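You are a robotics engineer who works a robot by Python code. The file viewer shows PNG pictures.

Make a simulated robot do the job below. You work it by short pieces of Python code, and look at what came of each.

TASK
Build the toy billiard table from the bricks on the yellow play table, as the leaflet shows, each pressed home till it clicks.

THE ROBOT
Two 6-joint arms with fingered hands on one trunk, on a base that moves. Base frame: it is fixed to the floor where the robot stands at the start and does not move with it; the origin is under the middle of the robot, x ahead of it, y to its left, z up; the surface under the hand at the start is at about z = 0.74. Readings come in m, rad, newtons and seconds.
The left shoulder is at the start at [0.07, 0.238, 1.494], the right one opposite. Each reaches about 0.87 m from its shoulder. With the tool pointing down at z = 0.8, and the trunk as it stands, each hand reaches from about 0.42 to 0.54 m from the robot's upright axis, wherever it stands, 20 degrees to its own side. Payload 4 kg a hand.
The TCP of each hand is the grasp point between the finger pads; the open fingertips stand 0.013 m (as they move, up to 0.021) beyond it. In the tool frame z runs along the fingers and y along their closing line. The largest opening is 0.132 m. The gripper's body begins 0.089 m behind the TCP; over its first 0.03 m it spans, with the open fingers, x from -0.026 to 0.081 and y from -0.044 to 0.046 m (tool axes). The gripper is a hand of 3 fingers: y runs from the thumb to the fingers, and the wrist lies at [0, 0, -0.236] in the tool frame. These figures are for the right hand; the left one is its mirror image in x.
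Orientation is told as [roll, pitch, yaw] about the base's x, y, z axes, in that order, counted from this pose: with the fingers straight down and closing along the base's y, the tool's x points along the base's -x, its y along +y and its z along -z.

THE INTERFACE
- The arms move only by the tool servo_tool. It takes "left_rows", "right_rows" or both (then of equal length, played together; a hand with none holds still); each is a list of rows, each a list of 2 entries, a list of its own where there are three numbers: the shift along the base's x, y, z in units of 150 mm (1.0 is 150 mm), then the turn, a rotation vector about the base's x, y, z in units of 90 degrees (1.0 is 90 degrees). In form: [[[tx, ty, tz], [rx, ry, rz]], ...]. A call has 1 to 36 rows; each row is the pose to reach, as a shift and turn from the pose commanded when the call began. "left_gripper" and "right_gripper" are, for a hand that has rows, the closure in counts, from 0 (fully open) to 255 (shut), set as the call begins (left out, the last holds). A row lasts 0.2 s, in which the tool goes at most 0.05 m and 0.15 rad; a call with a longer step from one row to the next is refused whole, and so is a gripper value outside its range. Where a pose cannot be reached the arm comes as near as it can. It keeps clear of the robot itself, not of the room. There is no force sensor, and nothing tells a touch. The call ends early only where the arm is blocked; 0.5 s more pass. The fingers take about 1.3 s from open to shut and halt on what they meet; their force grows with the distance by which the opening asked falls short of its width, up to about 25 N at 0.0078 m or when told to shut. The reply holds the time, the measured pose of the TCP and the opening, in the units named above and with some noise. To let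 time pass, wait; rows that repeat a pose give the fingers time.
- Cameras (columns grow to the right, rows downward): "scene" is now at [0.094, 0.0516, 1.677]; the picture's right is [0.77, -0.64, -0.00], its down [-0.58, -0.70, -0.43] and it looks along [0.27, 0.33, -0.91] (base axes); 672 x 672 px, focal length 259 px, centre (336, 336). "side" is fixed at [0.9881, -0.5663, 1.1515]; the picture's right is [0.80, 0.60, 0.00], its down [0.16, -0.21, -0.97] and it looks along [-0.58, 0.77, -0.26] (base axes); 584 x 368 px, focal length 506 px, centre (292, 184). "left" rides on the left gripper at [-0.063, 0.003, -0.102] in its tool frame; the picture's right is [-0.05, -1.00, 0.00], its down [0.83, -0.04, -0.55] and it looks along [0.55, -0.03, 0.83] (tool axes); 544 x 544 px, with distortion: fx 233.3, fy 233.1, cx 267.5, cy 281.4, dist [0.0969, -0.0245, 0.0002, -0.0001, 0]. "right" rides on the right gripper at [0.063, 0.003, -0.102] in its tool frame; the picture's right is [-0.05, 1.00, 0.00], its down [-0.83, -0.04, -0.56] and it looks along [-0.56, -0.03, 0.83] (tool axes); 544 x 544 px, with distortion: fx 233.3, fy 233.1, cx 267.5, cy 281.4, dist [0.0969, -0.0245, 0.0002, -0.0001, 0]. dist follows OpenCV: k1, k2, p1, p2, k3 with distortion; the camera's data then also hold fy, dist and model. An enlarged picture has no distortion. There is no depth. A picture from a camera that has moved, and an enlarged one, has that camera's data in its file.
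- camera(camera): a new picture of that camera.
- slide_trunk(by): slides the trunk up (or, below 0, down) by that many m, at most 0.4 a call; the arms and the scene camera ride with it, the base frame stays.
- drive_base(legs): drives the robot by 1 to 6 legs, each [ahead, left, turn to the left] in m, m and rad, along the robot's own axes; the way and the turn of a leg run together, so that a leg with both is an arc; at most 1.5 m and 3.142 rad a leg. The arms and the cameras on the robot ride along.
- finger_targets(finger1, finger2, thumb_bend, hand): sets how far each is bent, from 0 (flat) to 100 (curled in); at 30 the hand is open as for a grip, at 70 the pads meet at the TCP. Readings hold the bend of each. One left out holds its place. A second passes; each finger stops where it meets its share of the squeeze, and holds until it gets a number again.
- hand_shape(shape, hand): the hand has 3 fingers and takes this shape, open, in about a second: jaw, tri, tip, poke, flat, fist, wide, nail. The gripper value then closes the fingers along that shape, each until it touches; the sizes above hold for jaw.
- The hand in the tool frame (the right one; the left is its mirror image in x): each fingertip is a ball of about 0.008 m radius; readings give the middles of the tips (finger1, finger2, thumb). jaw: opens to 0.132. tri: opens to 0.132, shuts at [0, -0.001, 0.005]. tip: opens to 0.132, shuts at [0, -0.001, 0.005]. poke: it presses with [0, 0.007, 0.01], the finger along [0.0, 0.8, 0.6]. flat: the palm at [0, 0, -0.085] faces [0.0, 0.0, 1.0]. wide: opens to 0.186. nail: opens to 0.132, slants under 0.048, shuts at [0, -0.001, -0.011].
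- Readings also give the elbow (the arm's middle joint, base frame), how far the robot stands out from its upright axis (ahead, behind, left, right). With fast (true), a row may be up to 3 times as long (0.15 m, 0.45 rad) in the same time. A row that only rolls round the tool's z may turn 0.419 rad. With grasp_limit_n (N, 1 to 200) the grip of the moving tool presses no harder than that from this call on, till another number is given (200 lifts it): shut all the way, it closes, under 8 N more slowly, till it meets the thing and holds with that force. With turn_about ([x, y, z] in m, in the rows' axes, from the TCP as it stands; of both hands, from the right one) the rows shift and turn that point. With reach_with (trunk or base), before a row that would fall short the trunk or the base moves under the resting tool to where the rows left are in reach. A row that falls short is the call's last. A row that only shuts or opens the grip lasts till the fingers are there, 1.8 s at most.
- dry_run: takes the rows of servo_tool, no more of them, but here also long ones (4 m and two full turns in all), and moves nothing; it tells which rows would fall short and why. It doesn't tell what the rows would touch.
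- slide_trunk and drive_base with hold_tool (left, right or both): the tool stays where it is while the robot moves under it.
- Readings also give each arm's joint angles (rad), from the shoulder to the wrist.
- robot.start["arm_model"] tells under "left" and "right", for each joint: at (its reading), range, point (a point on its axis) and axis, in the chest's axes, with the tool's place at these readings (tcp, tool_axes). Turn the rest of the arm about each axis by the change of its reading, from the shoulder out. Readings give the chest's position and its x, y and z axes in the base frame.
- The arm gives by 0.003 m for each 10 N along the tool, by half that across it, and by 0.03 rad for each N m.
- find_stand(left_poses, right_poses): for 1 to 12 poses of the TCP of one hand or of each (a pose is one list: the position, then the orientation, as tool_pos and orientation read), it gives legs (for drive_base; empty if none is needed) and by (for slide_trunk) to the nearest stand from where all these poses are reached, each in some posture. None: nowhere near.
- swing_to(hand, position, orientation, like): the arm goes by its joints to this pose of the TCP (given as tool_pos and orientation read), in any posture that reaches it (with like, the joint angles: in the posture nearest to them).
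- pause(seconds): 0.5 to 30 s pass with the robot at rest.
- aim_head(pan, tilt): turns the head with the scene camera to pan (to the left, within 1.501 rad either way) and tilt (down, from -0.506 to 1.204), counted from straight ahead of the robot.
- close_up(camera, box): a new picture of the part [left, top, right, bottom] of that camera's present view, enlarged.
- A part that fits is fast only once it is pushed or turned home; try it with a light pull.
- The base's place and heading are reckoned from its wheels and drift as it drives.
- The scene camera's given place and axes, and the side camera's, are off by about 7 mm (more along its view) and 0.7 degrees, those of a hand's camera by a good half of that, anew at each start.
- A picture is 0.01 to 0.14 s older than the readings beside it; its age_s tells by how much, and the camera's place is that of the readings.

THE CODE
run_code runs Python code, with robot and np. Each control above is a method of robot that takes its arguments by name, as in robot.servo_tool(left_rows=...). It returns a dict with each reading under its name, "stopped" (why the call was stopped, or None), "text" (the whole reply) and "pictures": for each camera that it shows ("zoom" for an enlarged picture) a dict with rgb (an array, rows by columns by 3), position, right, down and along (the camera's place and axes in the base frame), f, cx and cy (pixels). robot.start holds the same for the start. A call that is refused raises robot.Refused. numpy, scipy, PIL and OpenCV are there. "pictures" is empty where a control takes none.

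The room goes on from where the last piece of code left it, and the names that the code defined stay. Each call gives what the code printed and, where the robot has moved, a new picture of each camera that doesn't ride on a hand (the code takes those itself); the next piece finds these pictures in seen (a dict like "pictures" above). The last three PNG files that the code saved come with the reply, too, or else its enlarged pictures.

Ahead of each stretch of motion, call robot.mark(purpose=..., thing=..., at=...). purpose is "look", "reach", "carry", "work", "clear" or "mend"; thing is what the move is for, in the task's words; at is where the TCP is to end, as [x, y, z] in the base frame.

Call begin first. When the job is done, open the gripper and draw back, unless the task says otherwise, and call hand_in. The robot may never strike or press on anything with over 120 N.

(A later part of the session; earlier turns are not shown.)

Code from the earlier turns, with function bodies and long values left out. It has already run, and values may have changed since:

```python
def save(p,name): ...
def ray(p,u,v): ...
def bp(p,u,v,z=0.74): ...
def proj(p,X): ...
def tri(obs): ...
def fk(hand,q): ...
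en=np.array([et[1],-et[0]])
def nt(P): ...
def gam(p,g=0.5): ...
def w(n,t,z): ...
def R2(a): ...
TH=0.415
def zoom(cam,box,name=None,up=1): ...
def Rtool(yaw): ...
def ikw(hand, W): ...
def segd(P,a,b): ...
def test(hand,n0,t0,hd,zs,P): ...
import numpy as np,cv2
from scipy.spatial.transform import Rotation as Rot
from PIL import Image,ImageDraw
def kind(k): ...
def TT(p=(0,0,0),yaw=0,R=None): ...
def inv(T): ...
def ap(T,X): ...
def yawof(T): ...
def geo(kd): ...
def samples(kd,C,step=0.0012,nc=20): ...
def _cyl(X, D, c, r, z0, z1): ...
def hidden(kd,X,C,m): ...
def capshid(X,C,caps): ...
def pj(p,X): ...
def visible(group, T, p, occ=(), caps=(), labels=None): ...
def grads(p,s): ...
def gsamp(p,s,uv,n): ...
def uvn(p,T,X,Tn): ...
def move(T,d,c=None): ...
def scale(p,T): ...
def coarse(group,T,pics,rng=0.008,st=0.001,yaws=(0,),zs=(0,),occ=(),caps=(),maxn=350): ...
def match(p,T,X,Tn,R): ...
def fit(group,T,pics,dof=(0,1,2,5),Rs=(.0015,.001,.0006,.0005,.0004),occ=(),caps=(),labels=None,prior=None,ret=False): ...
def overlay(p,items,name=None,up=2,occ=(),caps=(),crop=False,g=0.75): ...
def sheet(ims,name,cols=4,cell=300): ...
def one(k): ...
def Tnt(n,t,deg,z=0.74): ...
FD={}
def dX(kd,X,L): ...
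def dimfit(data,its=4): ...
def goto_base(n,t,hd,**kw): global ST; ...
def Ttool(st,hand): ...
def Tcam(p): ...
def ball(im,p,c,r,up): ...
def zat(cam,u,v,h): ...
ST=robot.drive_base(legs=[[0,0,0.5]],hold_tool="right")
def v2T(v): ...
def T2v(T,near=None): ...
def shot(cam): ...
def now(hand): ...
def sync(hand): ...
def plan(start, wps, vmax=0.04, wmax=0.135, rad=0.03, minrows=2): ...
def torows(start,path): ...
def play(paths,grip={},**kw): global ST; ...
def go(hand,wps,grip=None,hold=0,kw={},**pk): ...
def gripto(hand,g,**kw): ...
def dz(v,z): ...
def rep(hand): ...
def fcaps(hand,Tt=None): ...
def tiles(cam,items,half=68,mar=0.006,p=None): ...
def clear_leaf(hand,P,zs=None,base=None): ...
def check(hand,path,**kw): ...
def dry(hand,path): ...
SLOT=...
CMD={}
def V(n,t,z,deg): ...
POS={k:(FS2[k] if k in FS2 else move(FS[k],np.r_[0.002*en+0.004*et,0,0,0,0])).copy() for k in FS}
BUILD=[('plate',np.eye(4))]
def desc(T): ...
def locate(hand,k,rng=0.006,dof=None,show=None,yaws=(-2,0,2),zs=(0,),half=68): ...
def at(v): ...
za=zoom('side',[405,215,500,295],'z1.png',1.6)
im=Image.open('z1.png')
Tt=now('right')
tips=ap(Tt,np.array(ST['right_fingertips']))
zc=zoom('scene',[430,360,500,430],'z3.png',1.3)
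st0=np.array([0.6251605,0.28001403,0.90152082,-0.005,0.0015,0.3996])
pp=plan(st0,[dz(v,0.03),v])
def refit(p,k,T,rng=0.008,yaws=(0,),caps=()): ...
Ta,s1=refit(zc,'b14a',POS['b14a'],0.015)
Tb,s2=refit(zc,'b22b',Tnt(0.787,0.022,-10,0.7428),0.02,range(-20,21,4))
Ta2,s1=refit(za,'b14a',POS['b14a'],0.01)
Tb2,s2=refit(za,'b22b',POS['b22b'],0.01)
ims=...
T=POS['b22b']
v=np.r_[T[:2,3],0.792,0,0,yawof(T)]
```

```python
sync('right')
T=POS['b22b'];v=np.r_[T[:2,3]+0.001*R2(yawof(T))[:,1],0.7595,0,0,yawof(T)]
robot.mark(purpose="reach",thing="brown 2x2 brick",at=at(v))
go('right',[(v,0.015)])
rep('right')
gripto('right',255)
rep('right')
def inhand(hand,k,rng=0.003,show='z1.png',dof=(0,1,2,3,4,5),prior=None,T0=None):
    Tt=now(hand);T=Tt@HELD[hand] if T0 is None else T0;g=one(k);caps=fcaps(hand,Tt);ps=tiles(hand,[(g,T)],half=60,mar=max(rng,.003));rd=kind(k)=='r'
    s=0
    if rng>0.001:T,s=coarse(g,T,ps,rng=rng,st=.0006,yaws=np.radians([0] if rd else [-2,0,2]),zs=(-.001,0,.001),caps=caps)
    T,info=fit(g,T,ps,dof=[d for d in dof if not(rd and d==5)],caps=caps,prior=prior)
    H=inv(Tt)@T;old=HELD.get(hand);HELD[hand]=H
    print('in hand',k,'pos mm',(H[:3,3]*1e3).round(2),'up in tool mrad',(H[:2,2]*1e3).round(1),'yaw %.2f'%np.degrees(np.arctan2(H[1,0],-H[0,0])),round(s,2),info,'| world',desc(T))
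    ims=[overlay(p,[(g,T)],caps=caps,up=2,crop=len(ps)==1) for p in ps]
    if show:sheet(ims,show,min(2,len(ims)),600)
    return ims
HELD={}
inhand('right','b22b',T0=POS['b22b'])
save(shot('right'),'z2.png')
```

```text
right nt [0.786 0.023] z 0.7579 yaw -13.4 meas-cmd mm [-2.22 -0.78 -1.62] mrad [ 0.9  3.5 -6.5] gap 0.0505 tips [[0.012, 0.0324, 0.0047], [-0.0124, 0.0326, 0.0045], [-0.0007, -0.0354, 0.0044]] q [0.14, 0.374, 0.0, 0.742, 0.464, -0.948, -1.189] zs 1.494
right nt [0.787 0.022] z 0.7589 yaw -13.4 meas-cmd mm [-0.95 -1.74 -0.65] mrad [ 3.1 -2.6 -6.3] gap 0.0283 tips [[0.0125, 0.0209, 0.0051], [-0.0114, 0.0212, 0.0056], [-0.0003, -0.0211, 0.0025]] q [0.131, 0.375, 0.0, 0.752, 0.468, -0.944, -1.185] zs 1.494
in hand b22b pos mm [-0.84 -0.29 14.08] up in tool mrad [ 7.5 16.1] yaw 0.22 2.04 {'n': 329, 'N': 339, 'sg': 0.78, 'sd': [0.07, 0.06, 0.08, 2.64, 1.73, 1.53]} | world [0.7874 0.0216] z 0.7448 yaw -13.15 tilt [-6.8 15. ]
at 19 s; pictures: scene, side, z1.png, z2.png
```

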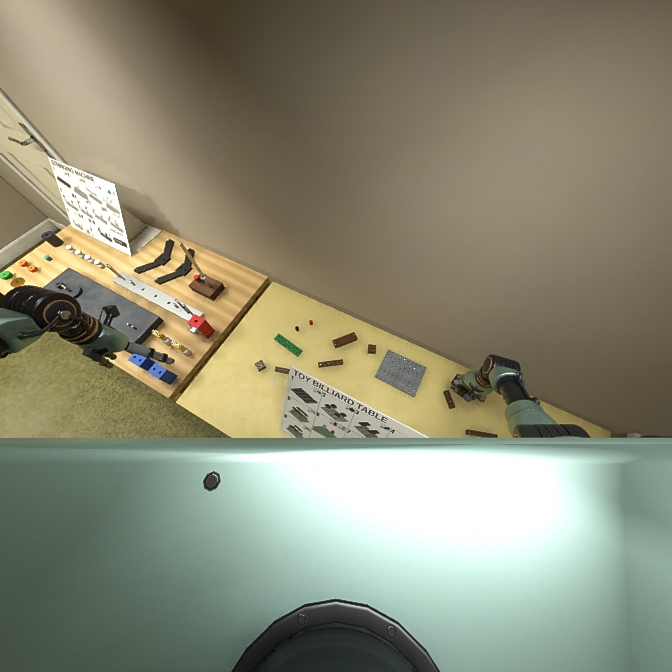

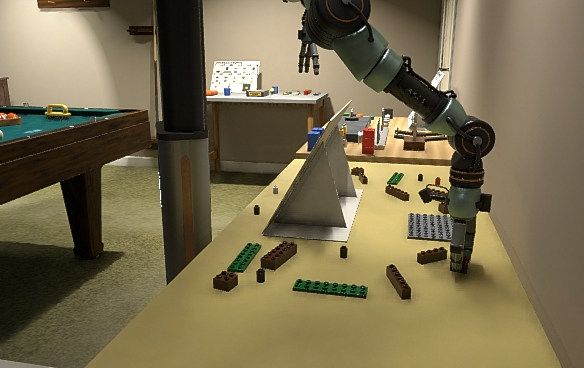

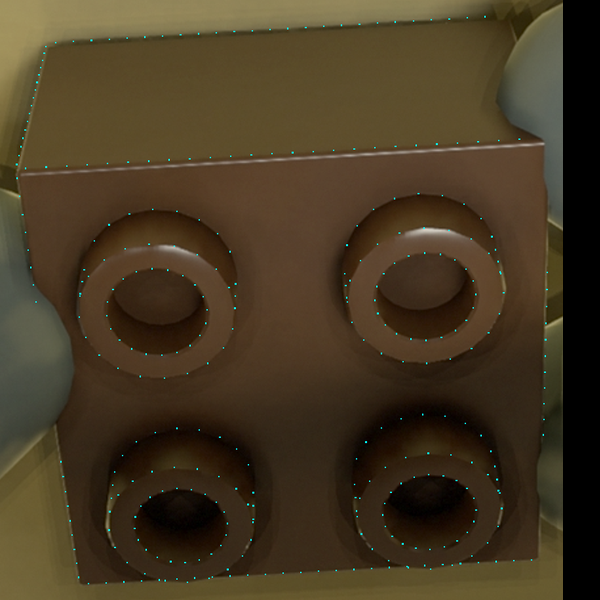

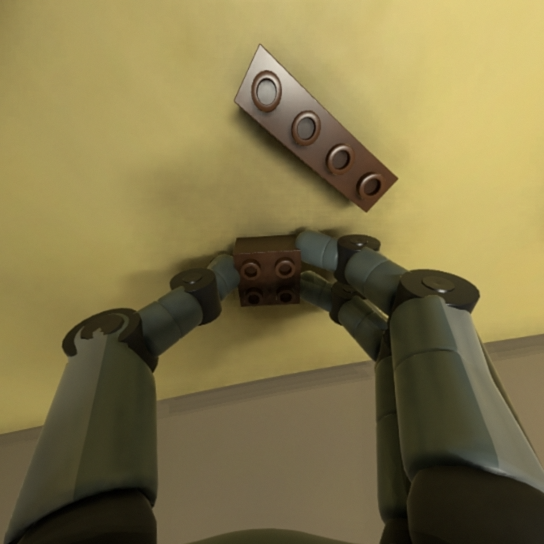

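```python
def target(hand,k,slot,yawdeg,up=0.0,level=True):
    B=POS['plate']@SLOT[slot]@TT([0,0,up]);H=HELD[hand];best=None
    kd=kind(k);want=TH+np.radians(yawdeg)
    if kd=='r':
        v=T2v(B@inv(H),want);return T2v(B@TT(yaw=want-v[5])@inv(H),want)
    for a in np.arange(4)*np.pi/2 if kd=='b22' else (0,np.pi):
        v=T2v(B@TT(yaw=a)@inv(H),want)
        if best is None or abs(v[5]-want)<abs(best[5]-want):best=v
    return best
def both(hand,k,slot,rng=0.003,show='z1.png',hr=0.001,hdof=(0,1,2,3,4,5),hprior=None,quiet=False):
    Tt=now(hand);caps=fcaps(hand,Tt);Th=Tt@HELD[hand];g=one(k);rd=kind(k)=='r';p0=shot(hand)
    ph=tiles(hand,[(g,Th)],half=60,mar=.003,p=p0);pb=tiles(hand,[(BUILD,POS['plate'])],half=85,mar=rng,p=p0)
    if hr>0.001:Th,s=coarse(g,Th,ph,rng=hr,st=.0006,yaws=np.radians([0] if rd else [-2,0,2]),zs=(-.002,-.001,0,.001,.002),caps=caps)
    Th,ih=fit(g,Th,ph,dof=[d for d in hdof if not(rd and d==5)],caps=caps,prior=hprior)
    occ=[(kind(k),Th)];Tb=POS['plate'];s=0
    if rng>0.001:Tb,s=coarse(BUILD,Tb,pb,rng=rng,st=max(.0007,rng/8),caps=caps,occ=occ)
    Tb,ib=fit(BUILD,Tb,pb,dof=range(6),caps=caps,occ=occ,Rs=(.0012,.0007,.0005,.0004))
    H=inv(Tt)@Th;dH=(H[:3,3]-HELD[hand][:3,3])*1e3;HELD[hand]=H;mv=(Tb[:3,3]-POS['plate'][:3,3])*1e3;POS['plate']=Tb
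    E=inv(Tb@SLOT[slot])@Th;yw=np.degrees(yawof(E));yw=(yw+45)%90-45
    print('plate',desc(Tb),'moved',mv.round(2),ib['n'],ib['N'],ib['sg'],'| held',(H[:3,3]*1e3).round(2),'slip',dH.round(2),ih['n'],ih['N'],ih['sg'],ih['sd'])
    print('  >>> part in slot frame: xyz mm',(E[:3,3]*1e3).round(2),'yaw %.2f'%(0 if rd else yw),'tilt mrad',(E[:2,2]*1e3).round(1),' tool meas-cmd',((T2v(Tt,CMD[hand][5])-CMD[hand])*1e3).round(2))
    if show:
        ims=[overlay(p,[(g,Th),(BUILD,Tb)],caps=caps,up=2) for p in ph[:2]+pb];sheet(ims,show,3,480)
    return E
c=CMD['right'].copy();v=target('right','b22b','legFR',0,up=0.010);print(v,nt(v))
p=plan(c,[dz(c,0.045),dz(v,0.03),(v,0.02)]);check('right',p)
robot.mark(purpose="carry",thing="brown 2x2 brick",at=at(dz(v,-0.01)))
play({'right':np.vstack([p,p[-1:]])});rep('right')
both('right','b22b','legFR',hr=0.002)
save(shot('right'),'z2.png')
```

```text
[0.64044535 0.49655872 0.77369129 0.0160865  0.00747906 0.399019  ] [0.786 0.196]
check right rows 9 ik err 0.000 arm clr 0.095 hand clr 0.190 qmin [0.04 0.1  0.71] qmax [0.31 0.41 1.05]
right nt [0.787 0.196] z 0.7718 yaw -1.3 meas-cmd mm [ 0.59 -0.21 -1.92] mrad [ 3.1 -1.2 -7.2] gap 0.0282 tips [[0.0125, 0.0209, 0.0051], [-0.0114, 0.0212, 0.0056], [-0.0003, -0.0211, 0.0025]] q [0.278, 0.105, 0.0, 0.761, 0.14, -1.04, -1.161] zs 1.494
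plate [0.7562 0.2443] z 0.7417 yaw 89.21 tilt [-6.7 -0.6] moved [ 0.83 -0.18 -1.53] 3591 3671 0.75 | held [-1.33 -0.42 14.48] slip [-0.49 -0.13  0.4 ] 326 337 0.81 [0.07, 0.05, 0.08, 2.48, 1.96, 1.57]
  >>> part in slot frame: xyz mm [ 0.03 -0.44  9.02] yaw -0.37 tilt mrad [9.5 1.3]  tool meas-cmd [ 0.59 -0.21 -1.92  3.08 -1.21 -7.21]
at 21 s; pictures: scene, side, z1.png, z2.png
```

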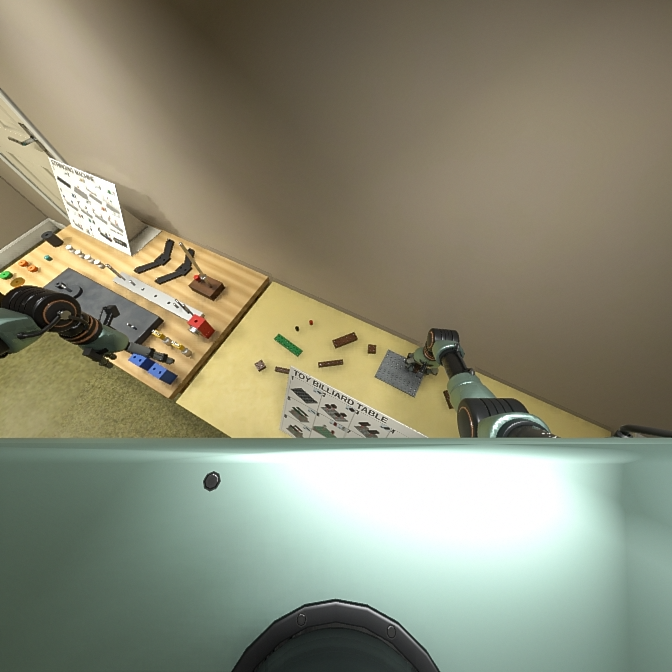

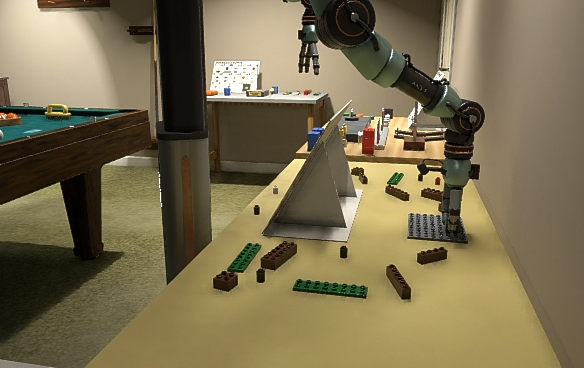

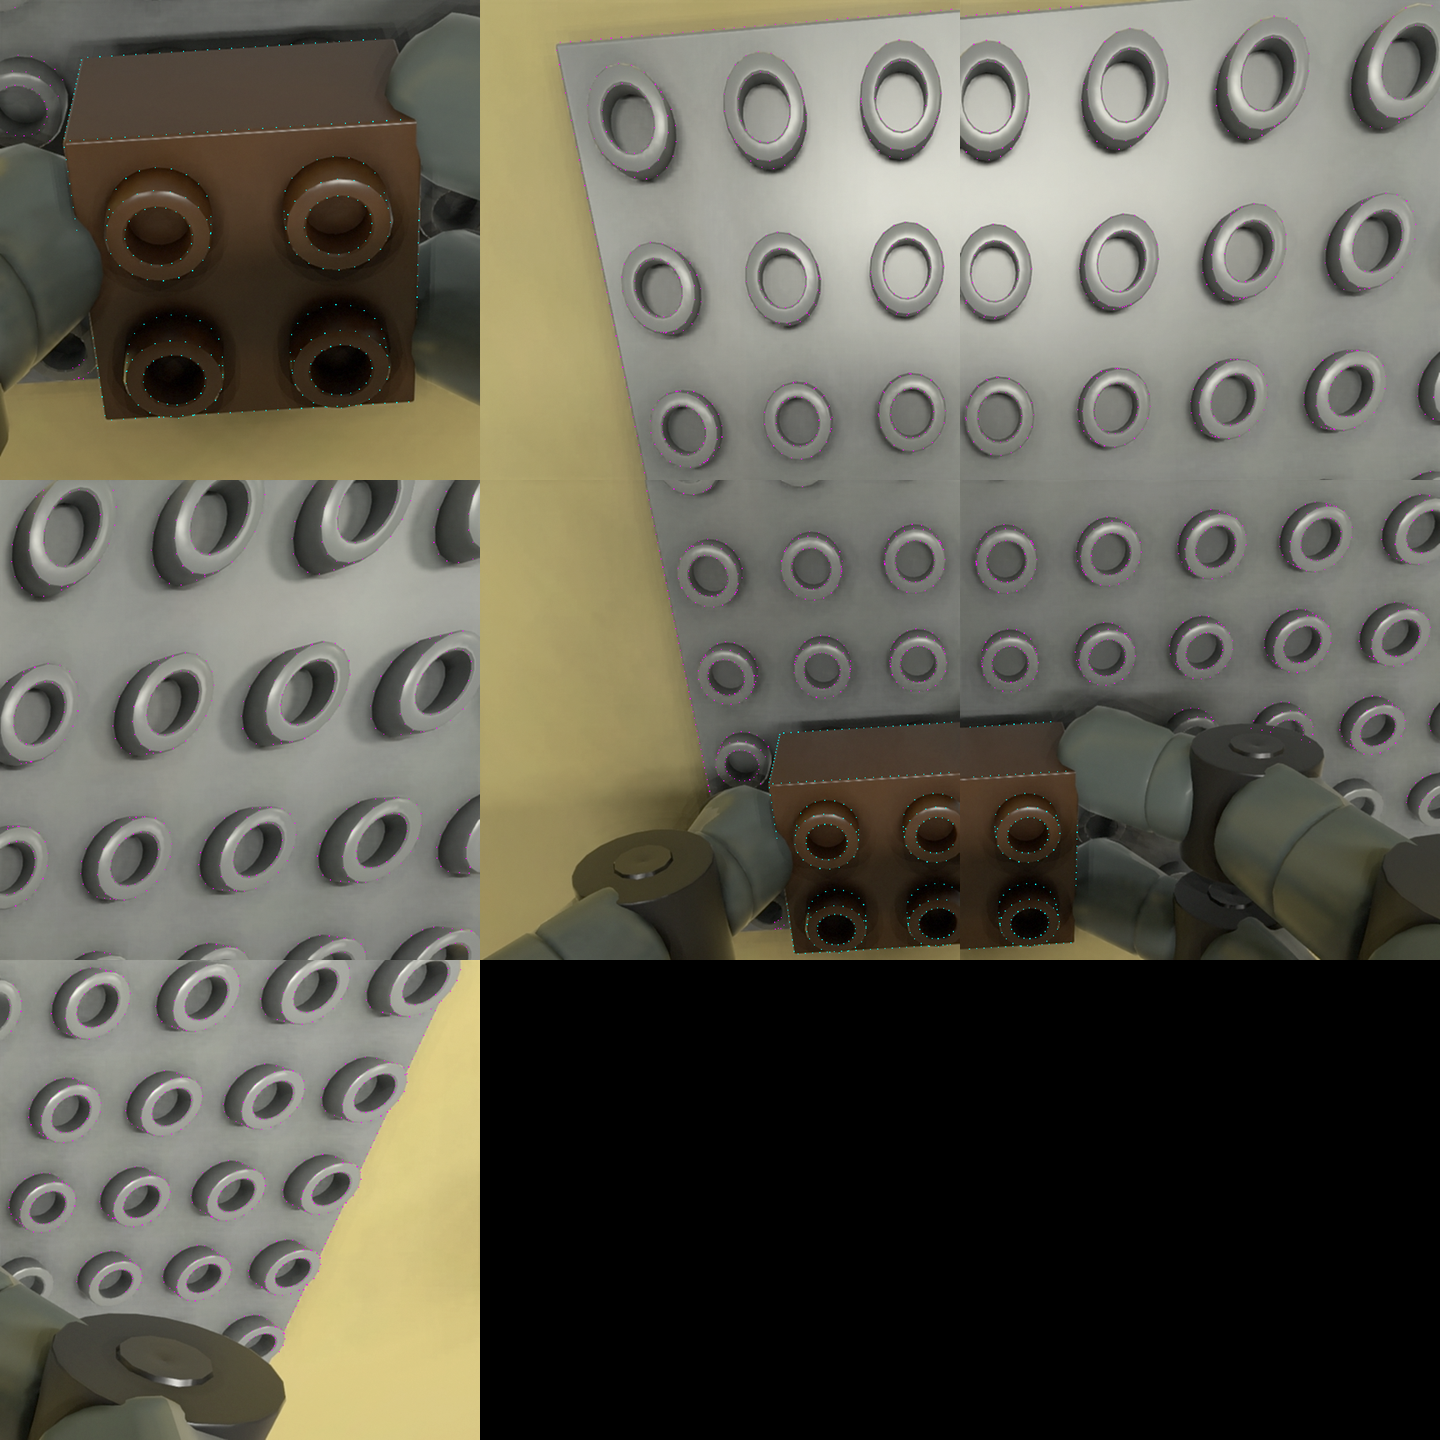

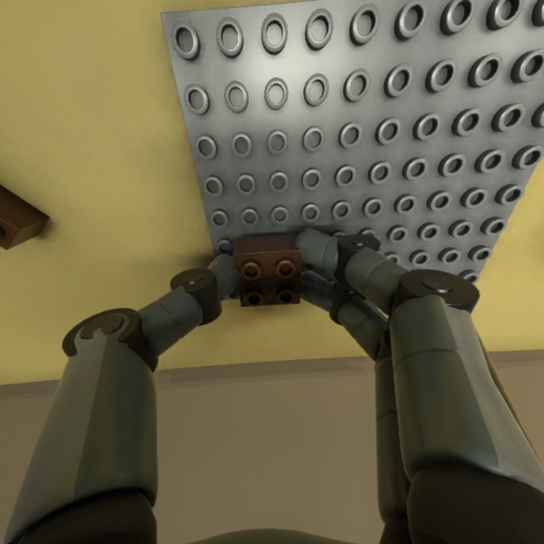

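```python
def aim(hand,k,slot,up):
    m=T2v(now(hand),CMD[hand][5]);return CMD[hand]+target(hand,k,slot,np.degrees(m[5]-TH),up)-m
v=aim('right','b22b','legFR',0.002);print((v-CMD['right'])*1e3)
robot.mark(purpose="carry",thing="brown 2x2 brick",at=at(v))
go('right',[(dz(v,0.004),0.004),(v,0.003)],hold=1);rep('right')
E=both('right','b22b','legFR',rng=0.001)
```

```text
[-0.27370925 -0.30486584 -7.0184746   9.43520022  1.35303282  6.60702139]
right nt [0.786 0.196] z 0.7673 yaw -0.7 meas-cmd mm [ 0.17 -0.    0.59] mrad [-1.3 -1.  -3.5] gap 0.0282 tips [[0.0125, 0.0209, 0.0051], [-0.0114, 0.0212, 0.0056], [-0.0003, -0.0211, 0.0025]] q [0.298, 0.106, 0.0, 0.705, 0.152, -1.005, -1.182] zs 1.494
plate [0.7562 0.2442] z 0.7413 yaw 89.14 tilt [-20.6   3.4] moved [ 0.   -0.07 -0.33] 2275 3598 1.58 | held [-1.41 -0.45 14.4 ] slip [-0.08 -0.02 -0.08] 331 337 0.81 [0.07, 0.06, 0.08, 2.59, 1.95, 1.61]
  >>> part in slot frame: xyz mm [ 0.34 -0.04  4.3 ] yaw 0.16 tilt mrad [-0.5 -9.5]  tool meas-cmd [ 0.17 -0.    0.59 -1.34 -0.98 -3.53]
at 22 s; pictures: scene, side, z1.png
```

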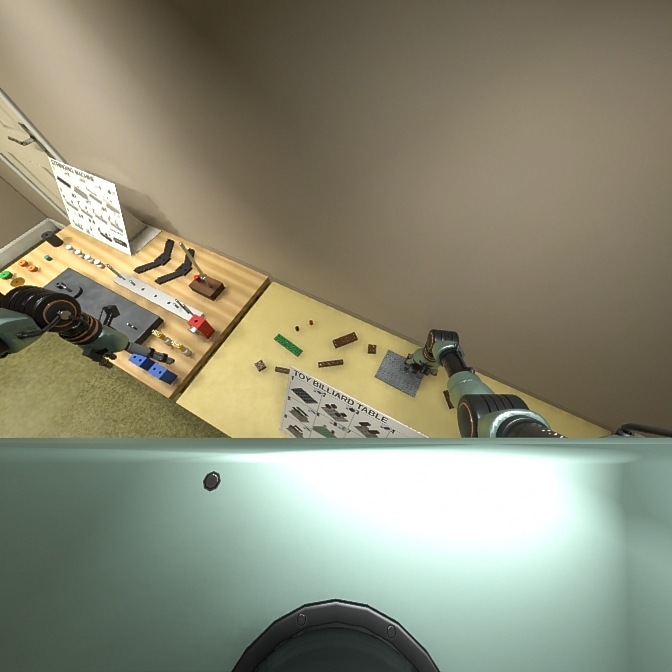

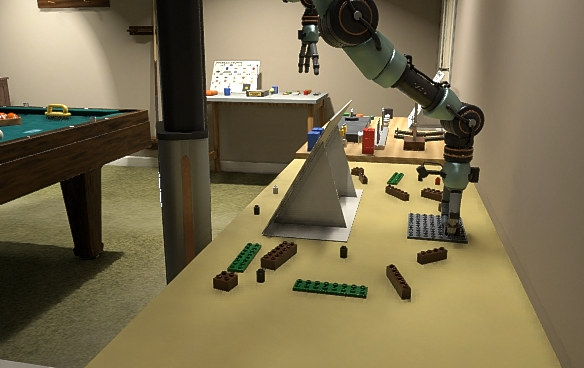

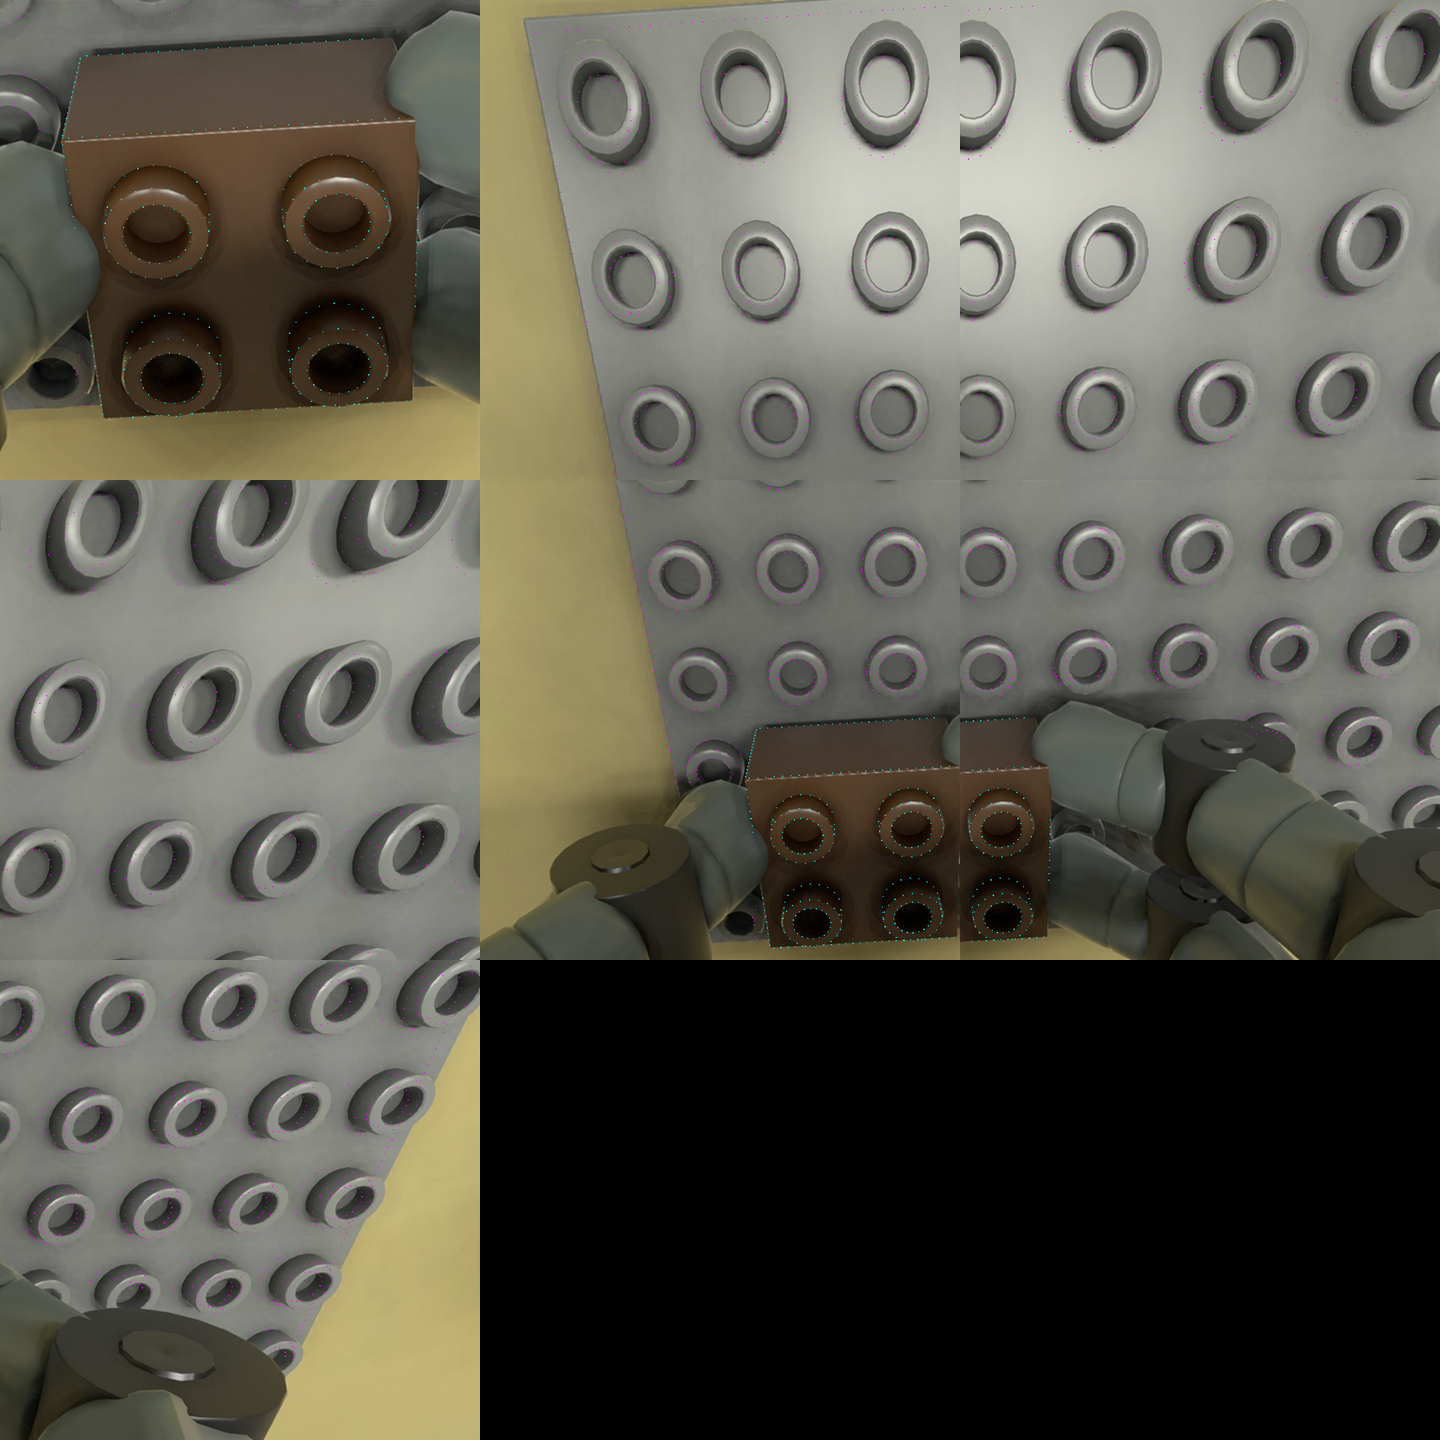

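```python
def both(hand,k,slot,rng=0.002,show='z1.png',hr=0.0015,hdof=(0,1,2,3,4,5),hprior=None,zr=0.003):
    Tt=now(hand);caps=fcaps(hand,Tt);Th=Tt@HELD[hand];g=one(k);rd=kind(k)=='r';p0=shot(hand)
    ph=tiles(hand,[(g,Th)],half=60,mar=.003,p=p0);pb=tiles(hand,[(BUILD,POS['plate'])],half=85,mar=rng,p=p0)
    if hr>0:Th,s=coarse(g,Th,ph,rng=hr,st=.0005,yaws=np.radians([0] if rd else [-1.5,0,1.5]),zs=np.arange(-2*hr,hr+1e-6,.0007),caps=caps)
    Th,ih=fit(g,Th,ph,dof=[d for d in hdof if not(rd and d==5)],caps=caps,prior=hprior,Rs=(.0012,.0008,.0006,.0005,.0004,.0004))
    occ=[(kind(k),Th)];Tb=TT(POS['plate'][:3,3],yawof(POS['plate']));Tb[:3,:3]=Tt[:3,:3]@Rot.from_rotvec(CTILT[hand]).as_matrix()@Tt[:3,:3].T@Tb[:3,:3]
    Tb,s=coarse(BUILD,Tb,pb,rng=rng,st=max(.0007,rng/6),zs=np.arange(-zr,zr+1e-6,.00075),caps=caps,occ=occ,maxn=200)
    Tb,ib=fit(BUILD,Tb,pb,dof=range(6),caps=caps,occ=occ,Rs=(.0012,.0008,.0006,.0005,.0004))
    H=inv(Tt)@Th;dH=(H[:3,3]-HELD[hand][:3,3])*1e3;HELD[hand]=H;mv=(Tb[:3,3]-POS['plate'][:3,3])*1e3;POS['plate']=Tb
    E=inv(Tb@SLOT[slot])@Th;yw=np.degrees(yawof(E));yw=(yw+45)%90-45
    print('plate',desc(Tb),'moved',mv.round(2),ib['n'],ib['N'],ib['sg'],'| held',(H[:3,3]*1e3).round(2),'slip',dH.round(2),ih['n'],ih['N'],ih['sg'],ih['sd'])
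    print('  >>> part in slot frame: xyz mm',(E[:3,3]*1e3).round(2),'yaw %.2f'%(0 if rd else yw),'tilt mrad',(E[:2,2]*1e3).round(1),' tool meas-cmd',((T2v(Tt,CMD[hand][5])-CMD[hand])*1e3).round(2))
    LAST.update(ph=ph,pb=pb,Th=Th,Tb=Tb,Tt=Tt,caps=caps,E=E)
    if show:
        ims=[overlay(p,[(g,Th),(BUILD,Tb)],caps=caps,up=1.5) for p in ph[:2]+pb];sheet(ims[:8],show,4,380)
    return E
LAST={}
CTILT=dict(right=np.array([0,-0.0067,0]),left=np.zeros(3))
E=both('right','b22b','legFR')
print(ST['right_tool_pos'],ST['right_orientation'],CMD['right'])
```

```text
plate [0.7554 0.2445] z 0.7432 yaw 89.18 tilt [-7.4  0.5] moved [-0.83  0.02  1.87] 3398 3479 0.78 | held [-1.42 -0.44 14.4 ] slip [-0.01  0.01 -0.  ] 326 337 0.9 [0.08, 0.06, 0.09, 2.85, 2.16, 1.78]
  >>> part in slot frame: xyz mm [ 0.01 -0.61  2.98] yaw 0.13 tilt mrad [2.2 4. ]  tool meas-cmd [ 0.17 -0.    0.59 -1.34 -0.98 -3.53]
[0.64, 0.4944, 0.767] [0.023, 0.009, 0.401] [0.64017164 0.49625386 0.76667282 0.0255217  0.00883209 0.40562602]
at 22 s; pictures: z1.png
```

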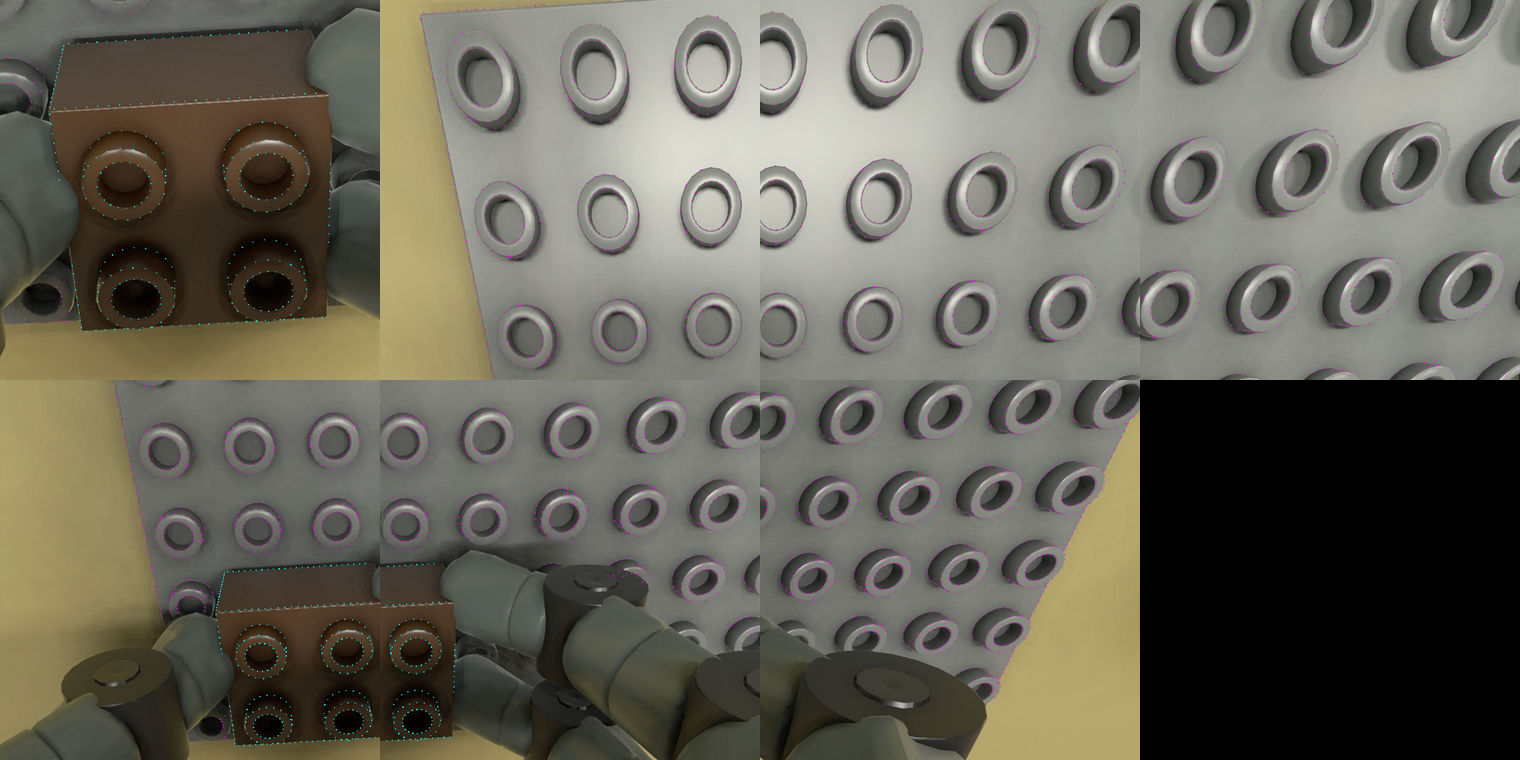

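```python
SIDE={}
def side(items=(),hand=None,name='z2.png',half=49,cen=None,dofs=(0,1,2),up=2.4):
    # fit the build in the side camera, then the given (kind, pose in the build frame) parts
    T=SIDE.get('T',FD['plate']);D=seen['side'];u,v=proj(D,ap(T,[0,0,0.025] if cen is None else cen))[0];p=zat('side',u,v,half)
    caps=[];occ=[(kd,T@E) for kd,E in items]
    if hand:caps=[(ap(T@inv(POS['plate']),a),ap(T@inv(POS['plate']),b),r) for a,b,r in fcaps(hand)]
    T,i=fit(BUILD,T,[p],dof=(0,1,2,5),caps=caps,occ=occ,prior=[.002,.002,.0003,1,1,.01]);print('side: build',desc(T),i['n'],i['sg']);SIDE['T']=T;out=[]
    its=[(BUILD,T)]
    for kd,E in items:
        Th,i=fit([(kd,np.eye(4))],T@E,[p],dof=dofs,caps=caps,occ=[(k,T@Tr) for k,Tr in BUILD],prior=[.0015,.0015,.003,.01,.01,.01],Rs=(.002,.0012,.0008,.0006));E2=inv(T)@Th;out.append(E2);its.append(([(kd,np.eye(4))],Th))
        print('side:',kd,'minus given mm',((E2[:3,3]-E[:3,3])*1e3).round(2),i)
    if name:overlay(p,its,name,up=up,caps=caps)
    LAST['ps']=p
    return out
o=side([('b22',SLOT['legFR']@E)],'right')
Image.fromarray(LAST['ps']['rgb']).crop((300,120,500,300)).resize((1000,900),Image.BICUBIC).save('z3.png')
```

```text
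side: build [0.7514 0.2444] z 0.7417 yaw 89.66 tilt [0. 0.] 3037 0.73
side: b22 minus given mm [0.69 0.2  0.4 ] {'n': 121, 'N': 138, 'sg': 0.47, 'sd': [0.45, 1.31, 0.49, 0.0, 0.0, 0.0]}
at 22 s; pictures: z2.png, z3.png
```

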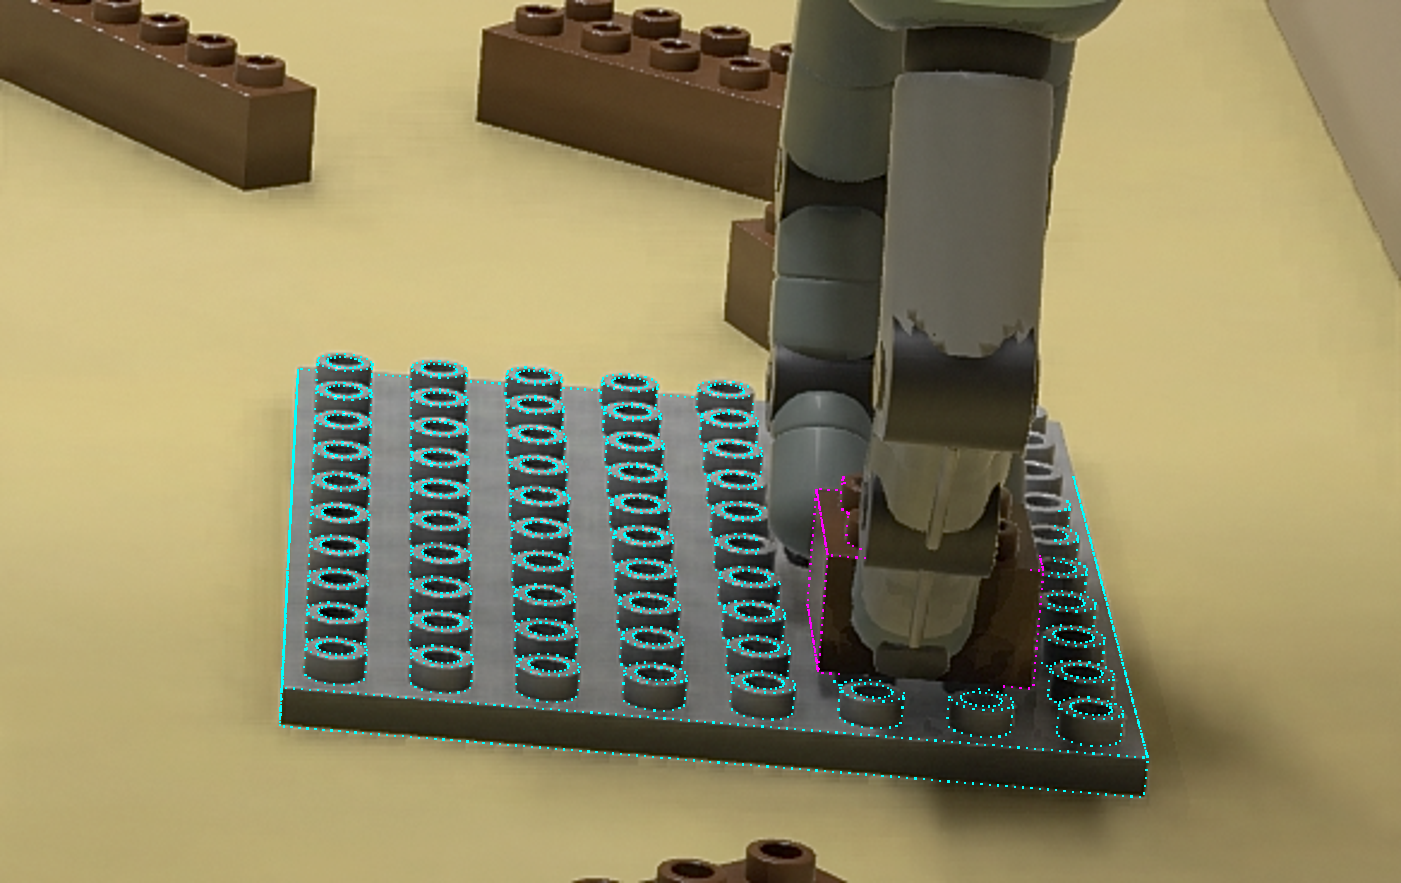

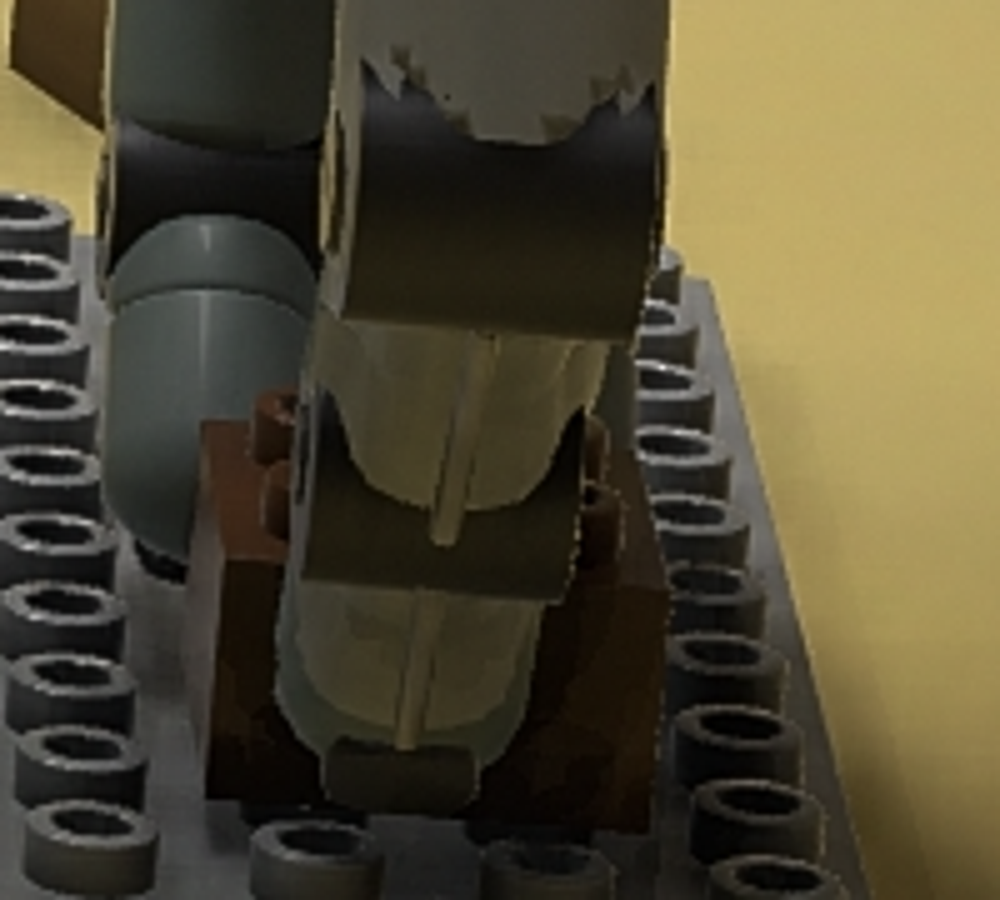

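```python
v=dz(CMD['right'],-0.005);v[:2]-=0.0003*en
robot.mark(purpose="work",thing="brown 2x2 brick",at=at(v))
go('right',[(v,0.002)],hold=2);rep('right')
E=both('right','b22b','legFR')
o=side([('b22',SLOT['legFR']@E)],'right',name=None)
def sidecrop(name,c=(0,0,0.02),h=100,g=0.7):
    p=LAST['ps'];u,v=pj(p,ap(SIDE['T'],c))[0];gam(p,g).crop((int(u-h),int(v-h*.8),int(u+h),int(v+h*.8))).resize((1000,800),Image.BICUBIC).save(name)
sidecrop('z3.png',(-.048,-.032,.02))
```

```text
right nt [0.784 0.197] z 0.7638 yaw -0.8 meas-cmd mm [-1.18 -0.18  2.15] mrad [-2.1 -3.4 -4. ] gap 0.0286 tips [[0.0125, 0.0209, 0.0051], [-0.0114, 0.0212, 0.0056], [-0.0003, -0.0211, 0.0025]] q [0.314, 0.105, 0.0, 0.668, 0.15, -0.984, -1.185] zs 1.4942
plate [0.7538 0.2448] z 0.7424 yaw 89.17 tilt [-7.4  1.2] moved [-1.57 -0.47 -0.78] 3390 3473 0.77 | held [-0.93 -0.47 13.41] slip [ 0.49 -0.03 -0.99] 336 342 0.8 [0.07, 0.05, 0.08, 2.52, 1.89, 1.6]
  >>> part in slot frame: xyz mm [ 0.12 -0.17  1.27] yaw 0.08 tilt mrad [-4.6  2.8]  tool meas-cmd [-1.18 -0.18  2.15 -2.09 -3.42 -4.01]
side: build [0.7514 0.2428] z 0.7423 yaw 89.64 tilt [0. 0.] 3029 0.73
side: b22 minus given mm [ 0.48 -0.04 -0.07] {'n': 102, 'N': 117, 'sg': 0.63, 'sd': [0.45, 1.33, 0.52, 0.0, 0.0, 0.0]}
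at 23 s; pictures: scene, side, z1.png, z3.png
```

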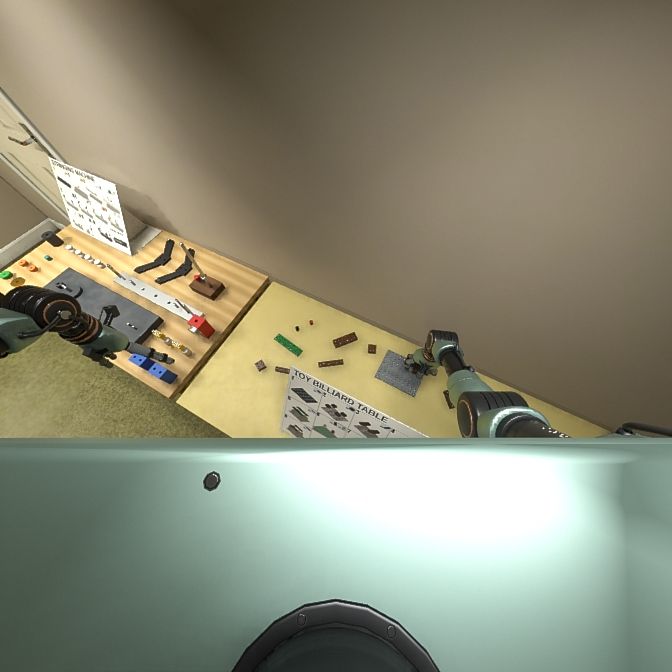

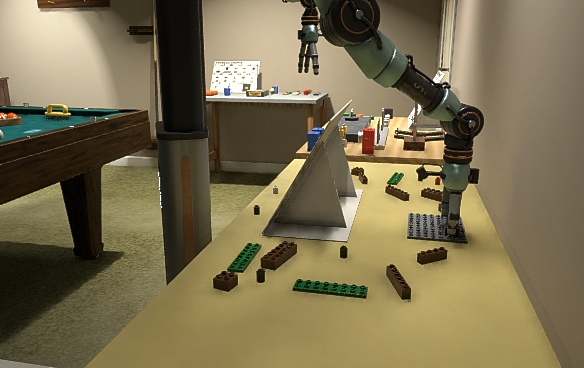

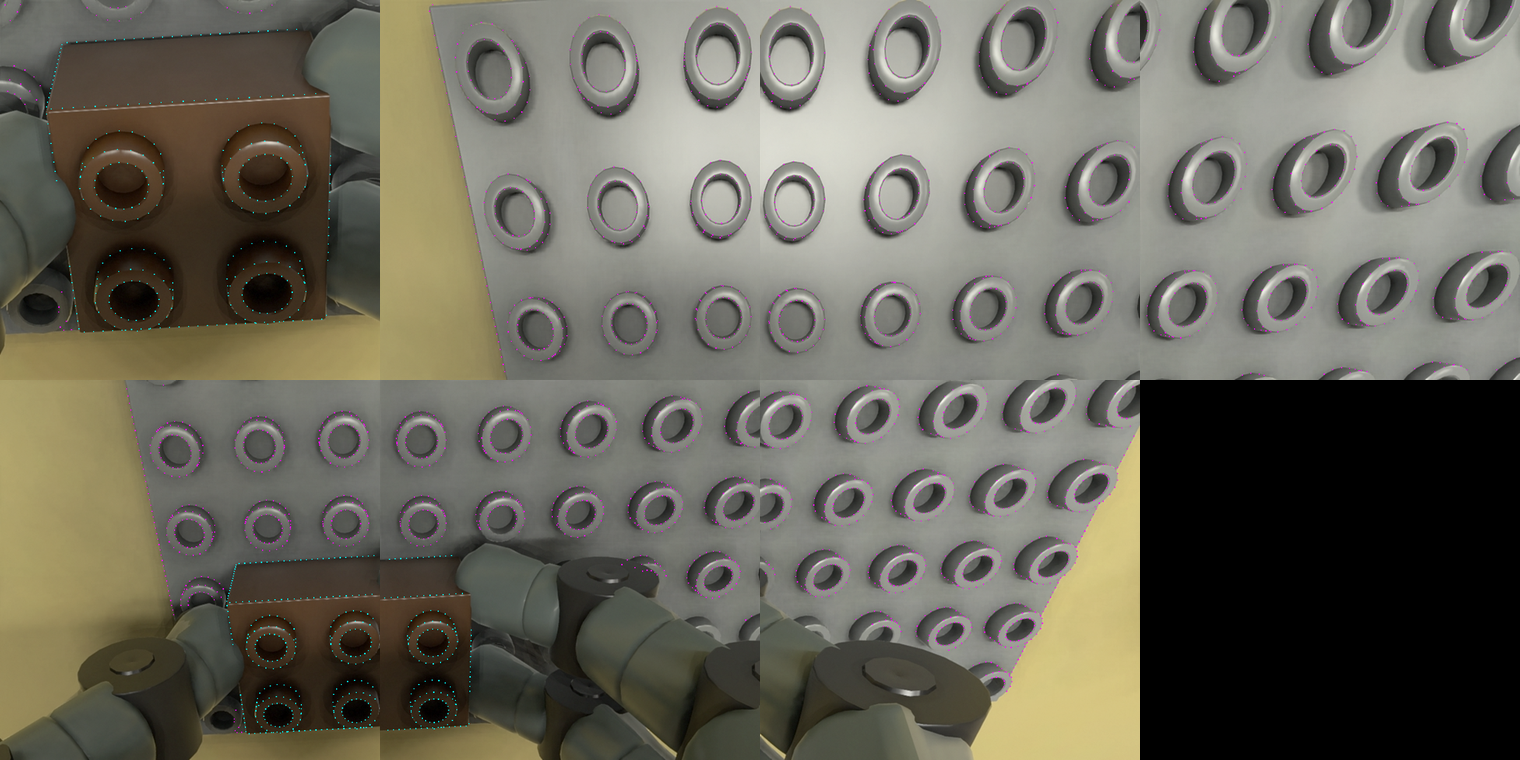

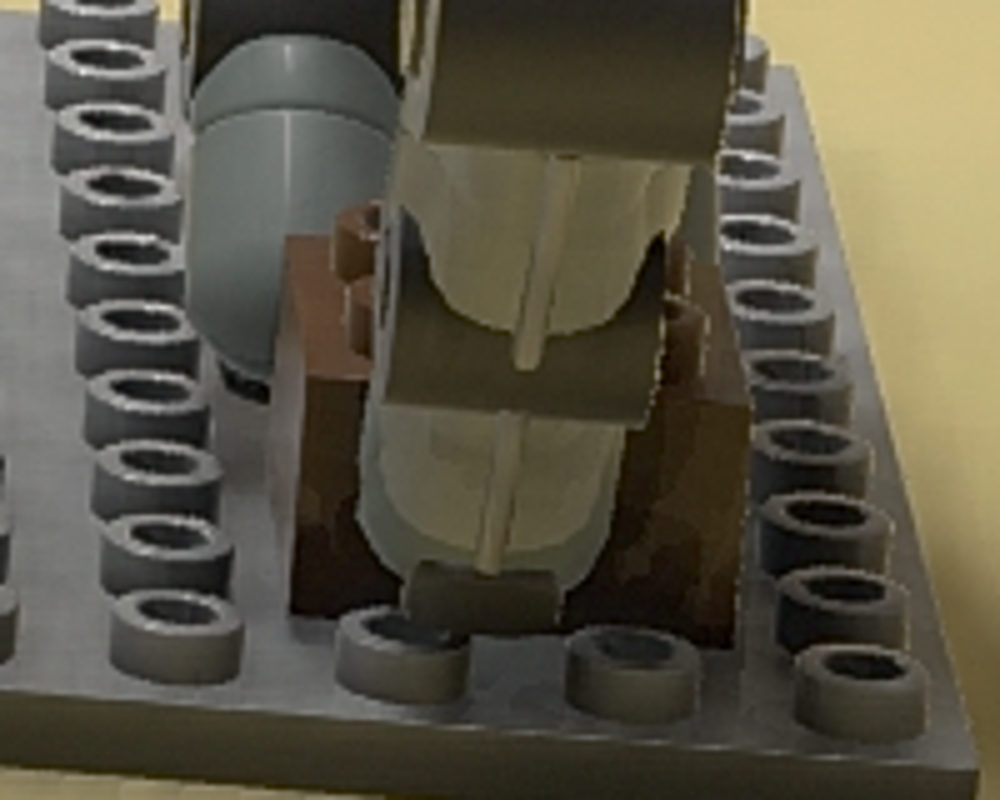

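```python
v=dz(CMD['right'],-0.004)
robot.mark(purpose="work",thing="brown 2x2 brick",at=at(v))
go('right',[(v,0.002)],hold=2);rep('right')
E=both('right','b22b','legFR')
o=side([('b22',SLOT['legFR']@E)],'right',name=None)
sidecrop('z3.png',(-.048,-.032,.02))
```

```text
right nt [0.784 0.196] z 0.7643 yaw -0.9 meas-cmd mm [-1.03 -0.32  6.63] mrad [-5.7 -3.1 -5.6] gap 0.0284 tips [[0.0125, 0.0209, 0.0051], [-0.0114, 0.0212, 0.0056], [-0.0003, -0.0211, 0.0025]] q [0.328, 0.105, 0.0, 0.641, 0.147, -0.972, -1.185] zs 1.4943
plate [0.7539 0.2448] z 0.7439 yaw 89.13 tilt [-6.1  1.1] moved [0.03 0.07 1.43] 2512 2558 0.8 | held [-1.05 -0.29 13.41] slip [-0.12  0.19 -0.  ] 325 339 0.67 [0.06, 0.05, 0.07, 2.22, 1.62, 1.4]
  >>> part in slot frame: xyz mm [ 0.03 -0.33  0.38] yaw 0.00 tilt mrad [3.7 6.1]  tool meas-cmd [-1.03 -0.32  6.63 -5.68 -3.12 -5.59]
side: build [0.7513 0.2422] z 0.7425 yaw 89.65 tilt [0. 0.] 3020 0.75
side: b22 minus given mm [0.42 0.14 0.11] {'n': 75, 'N': 82, 'sg': 0.8, 'sd': [0.46, 1.36, 0.57, 0.0, 0.0, 0.0]}
at 25 s; pictures: scene, side, z1.png, z3.png
```

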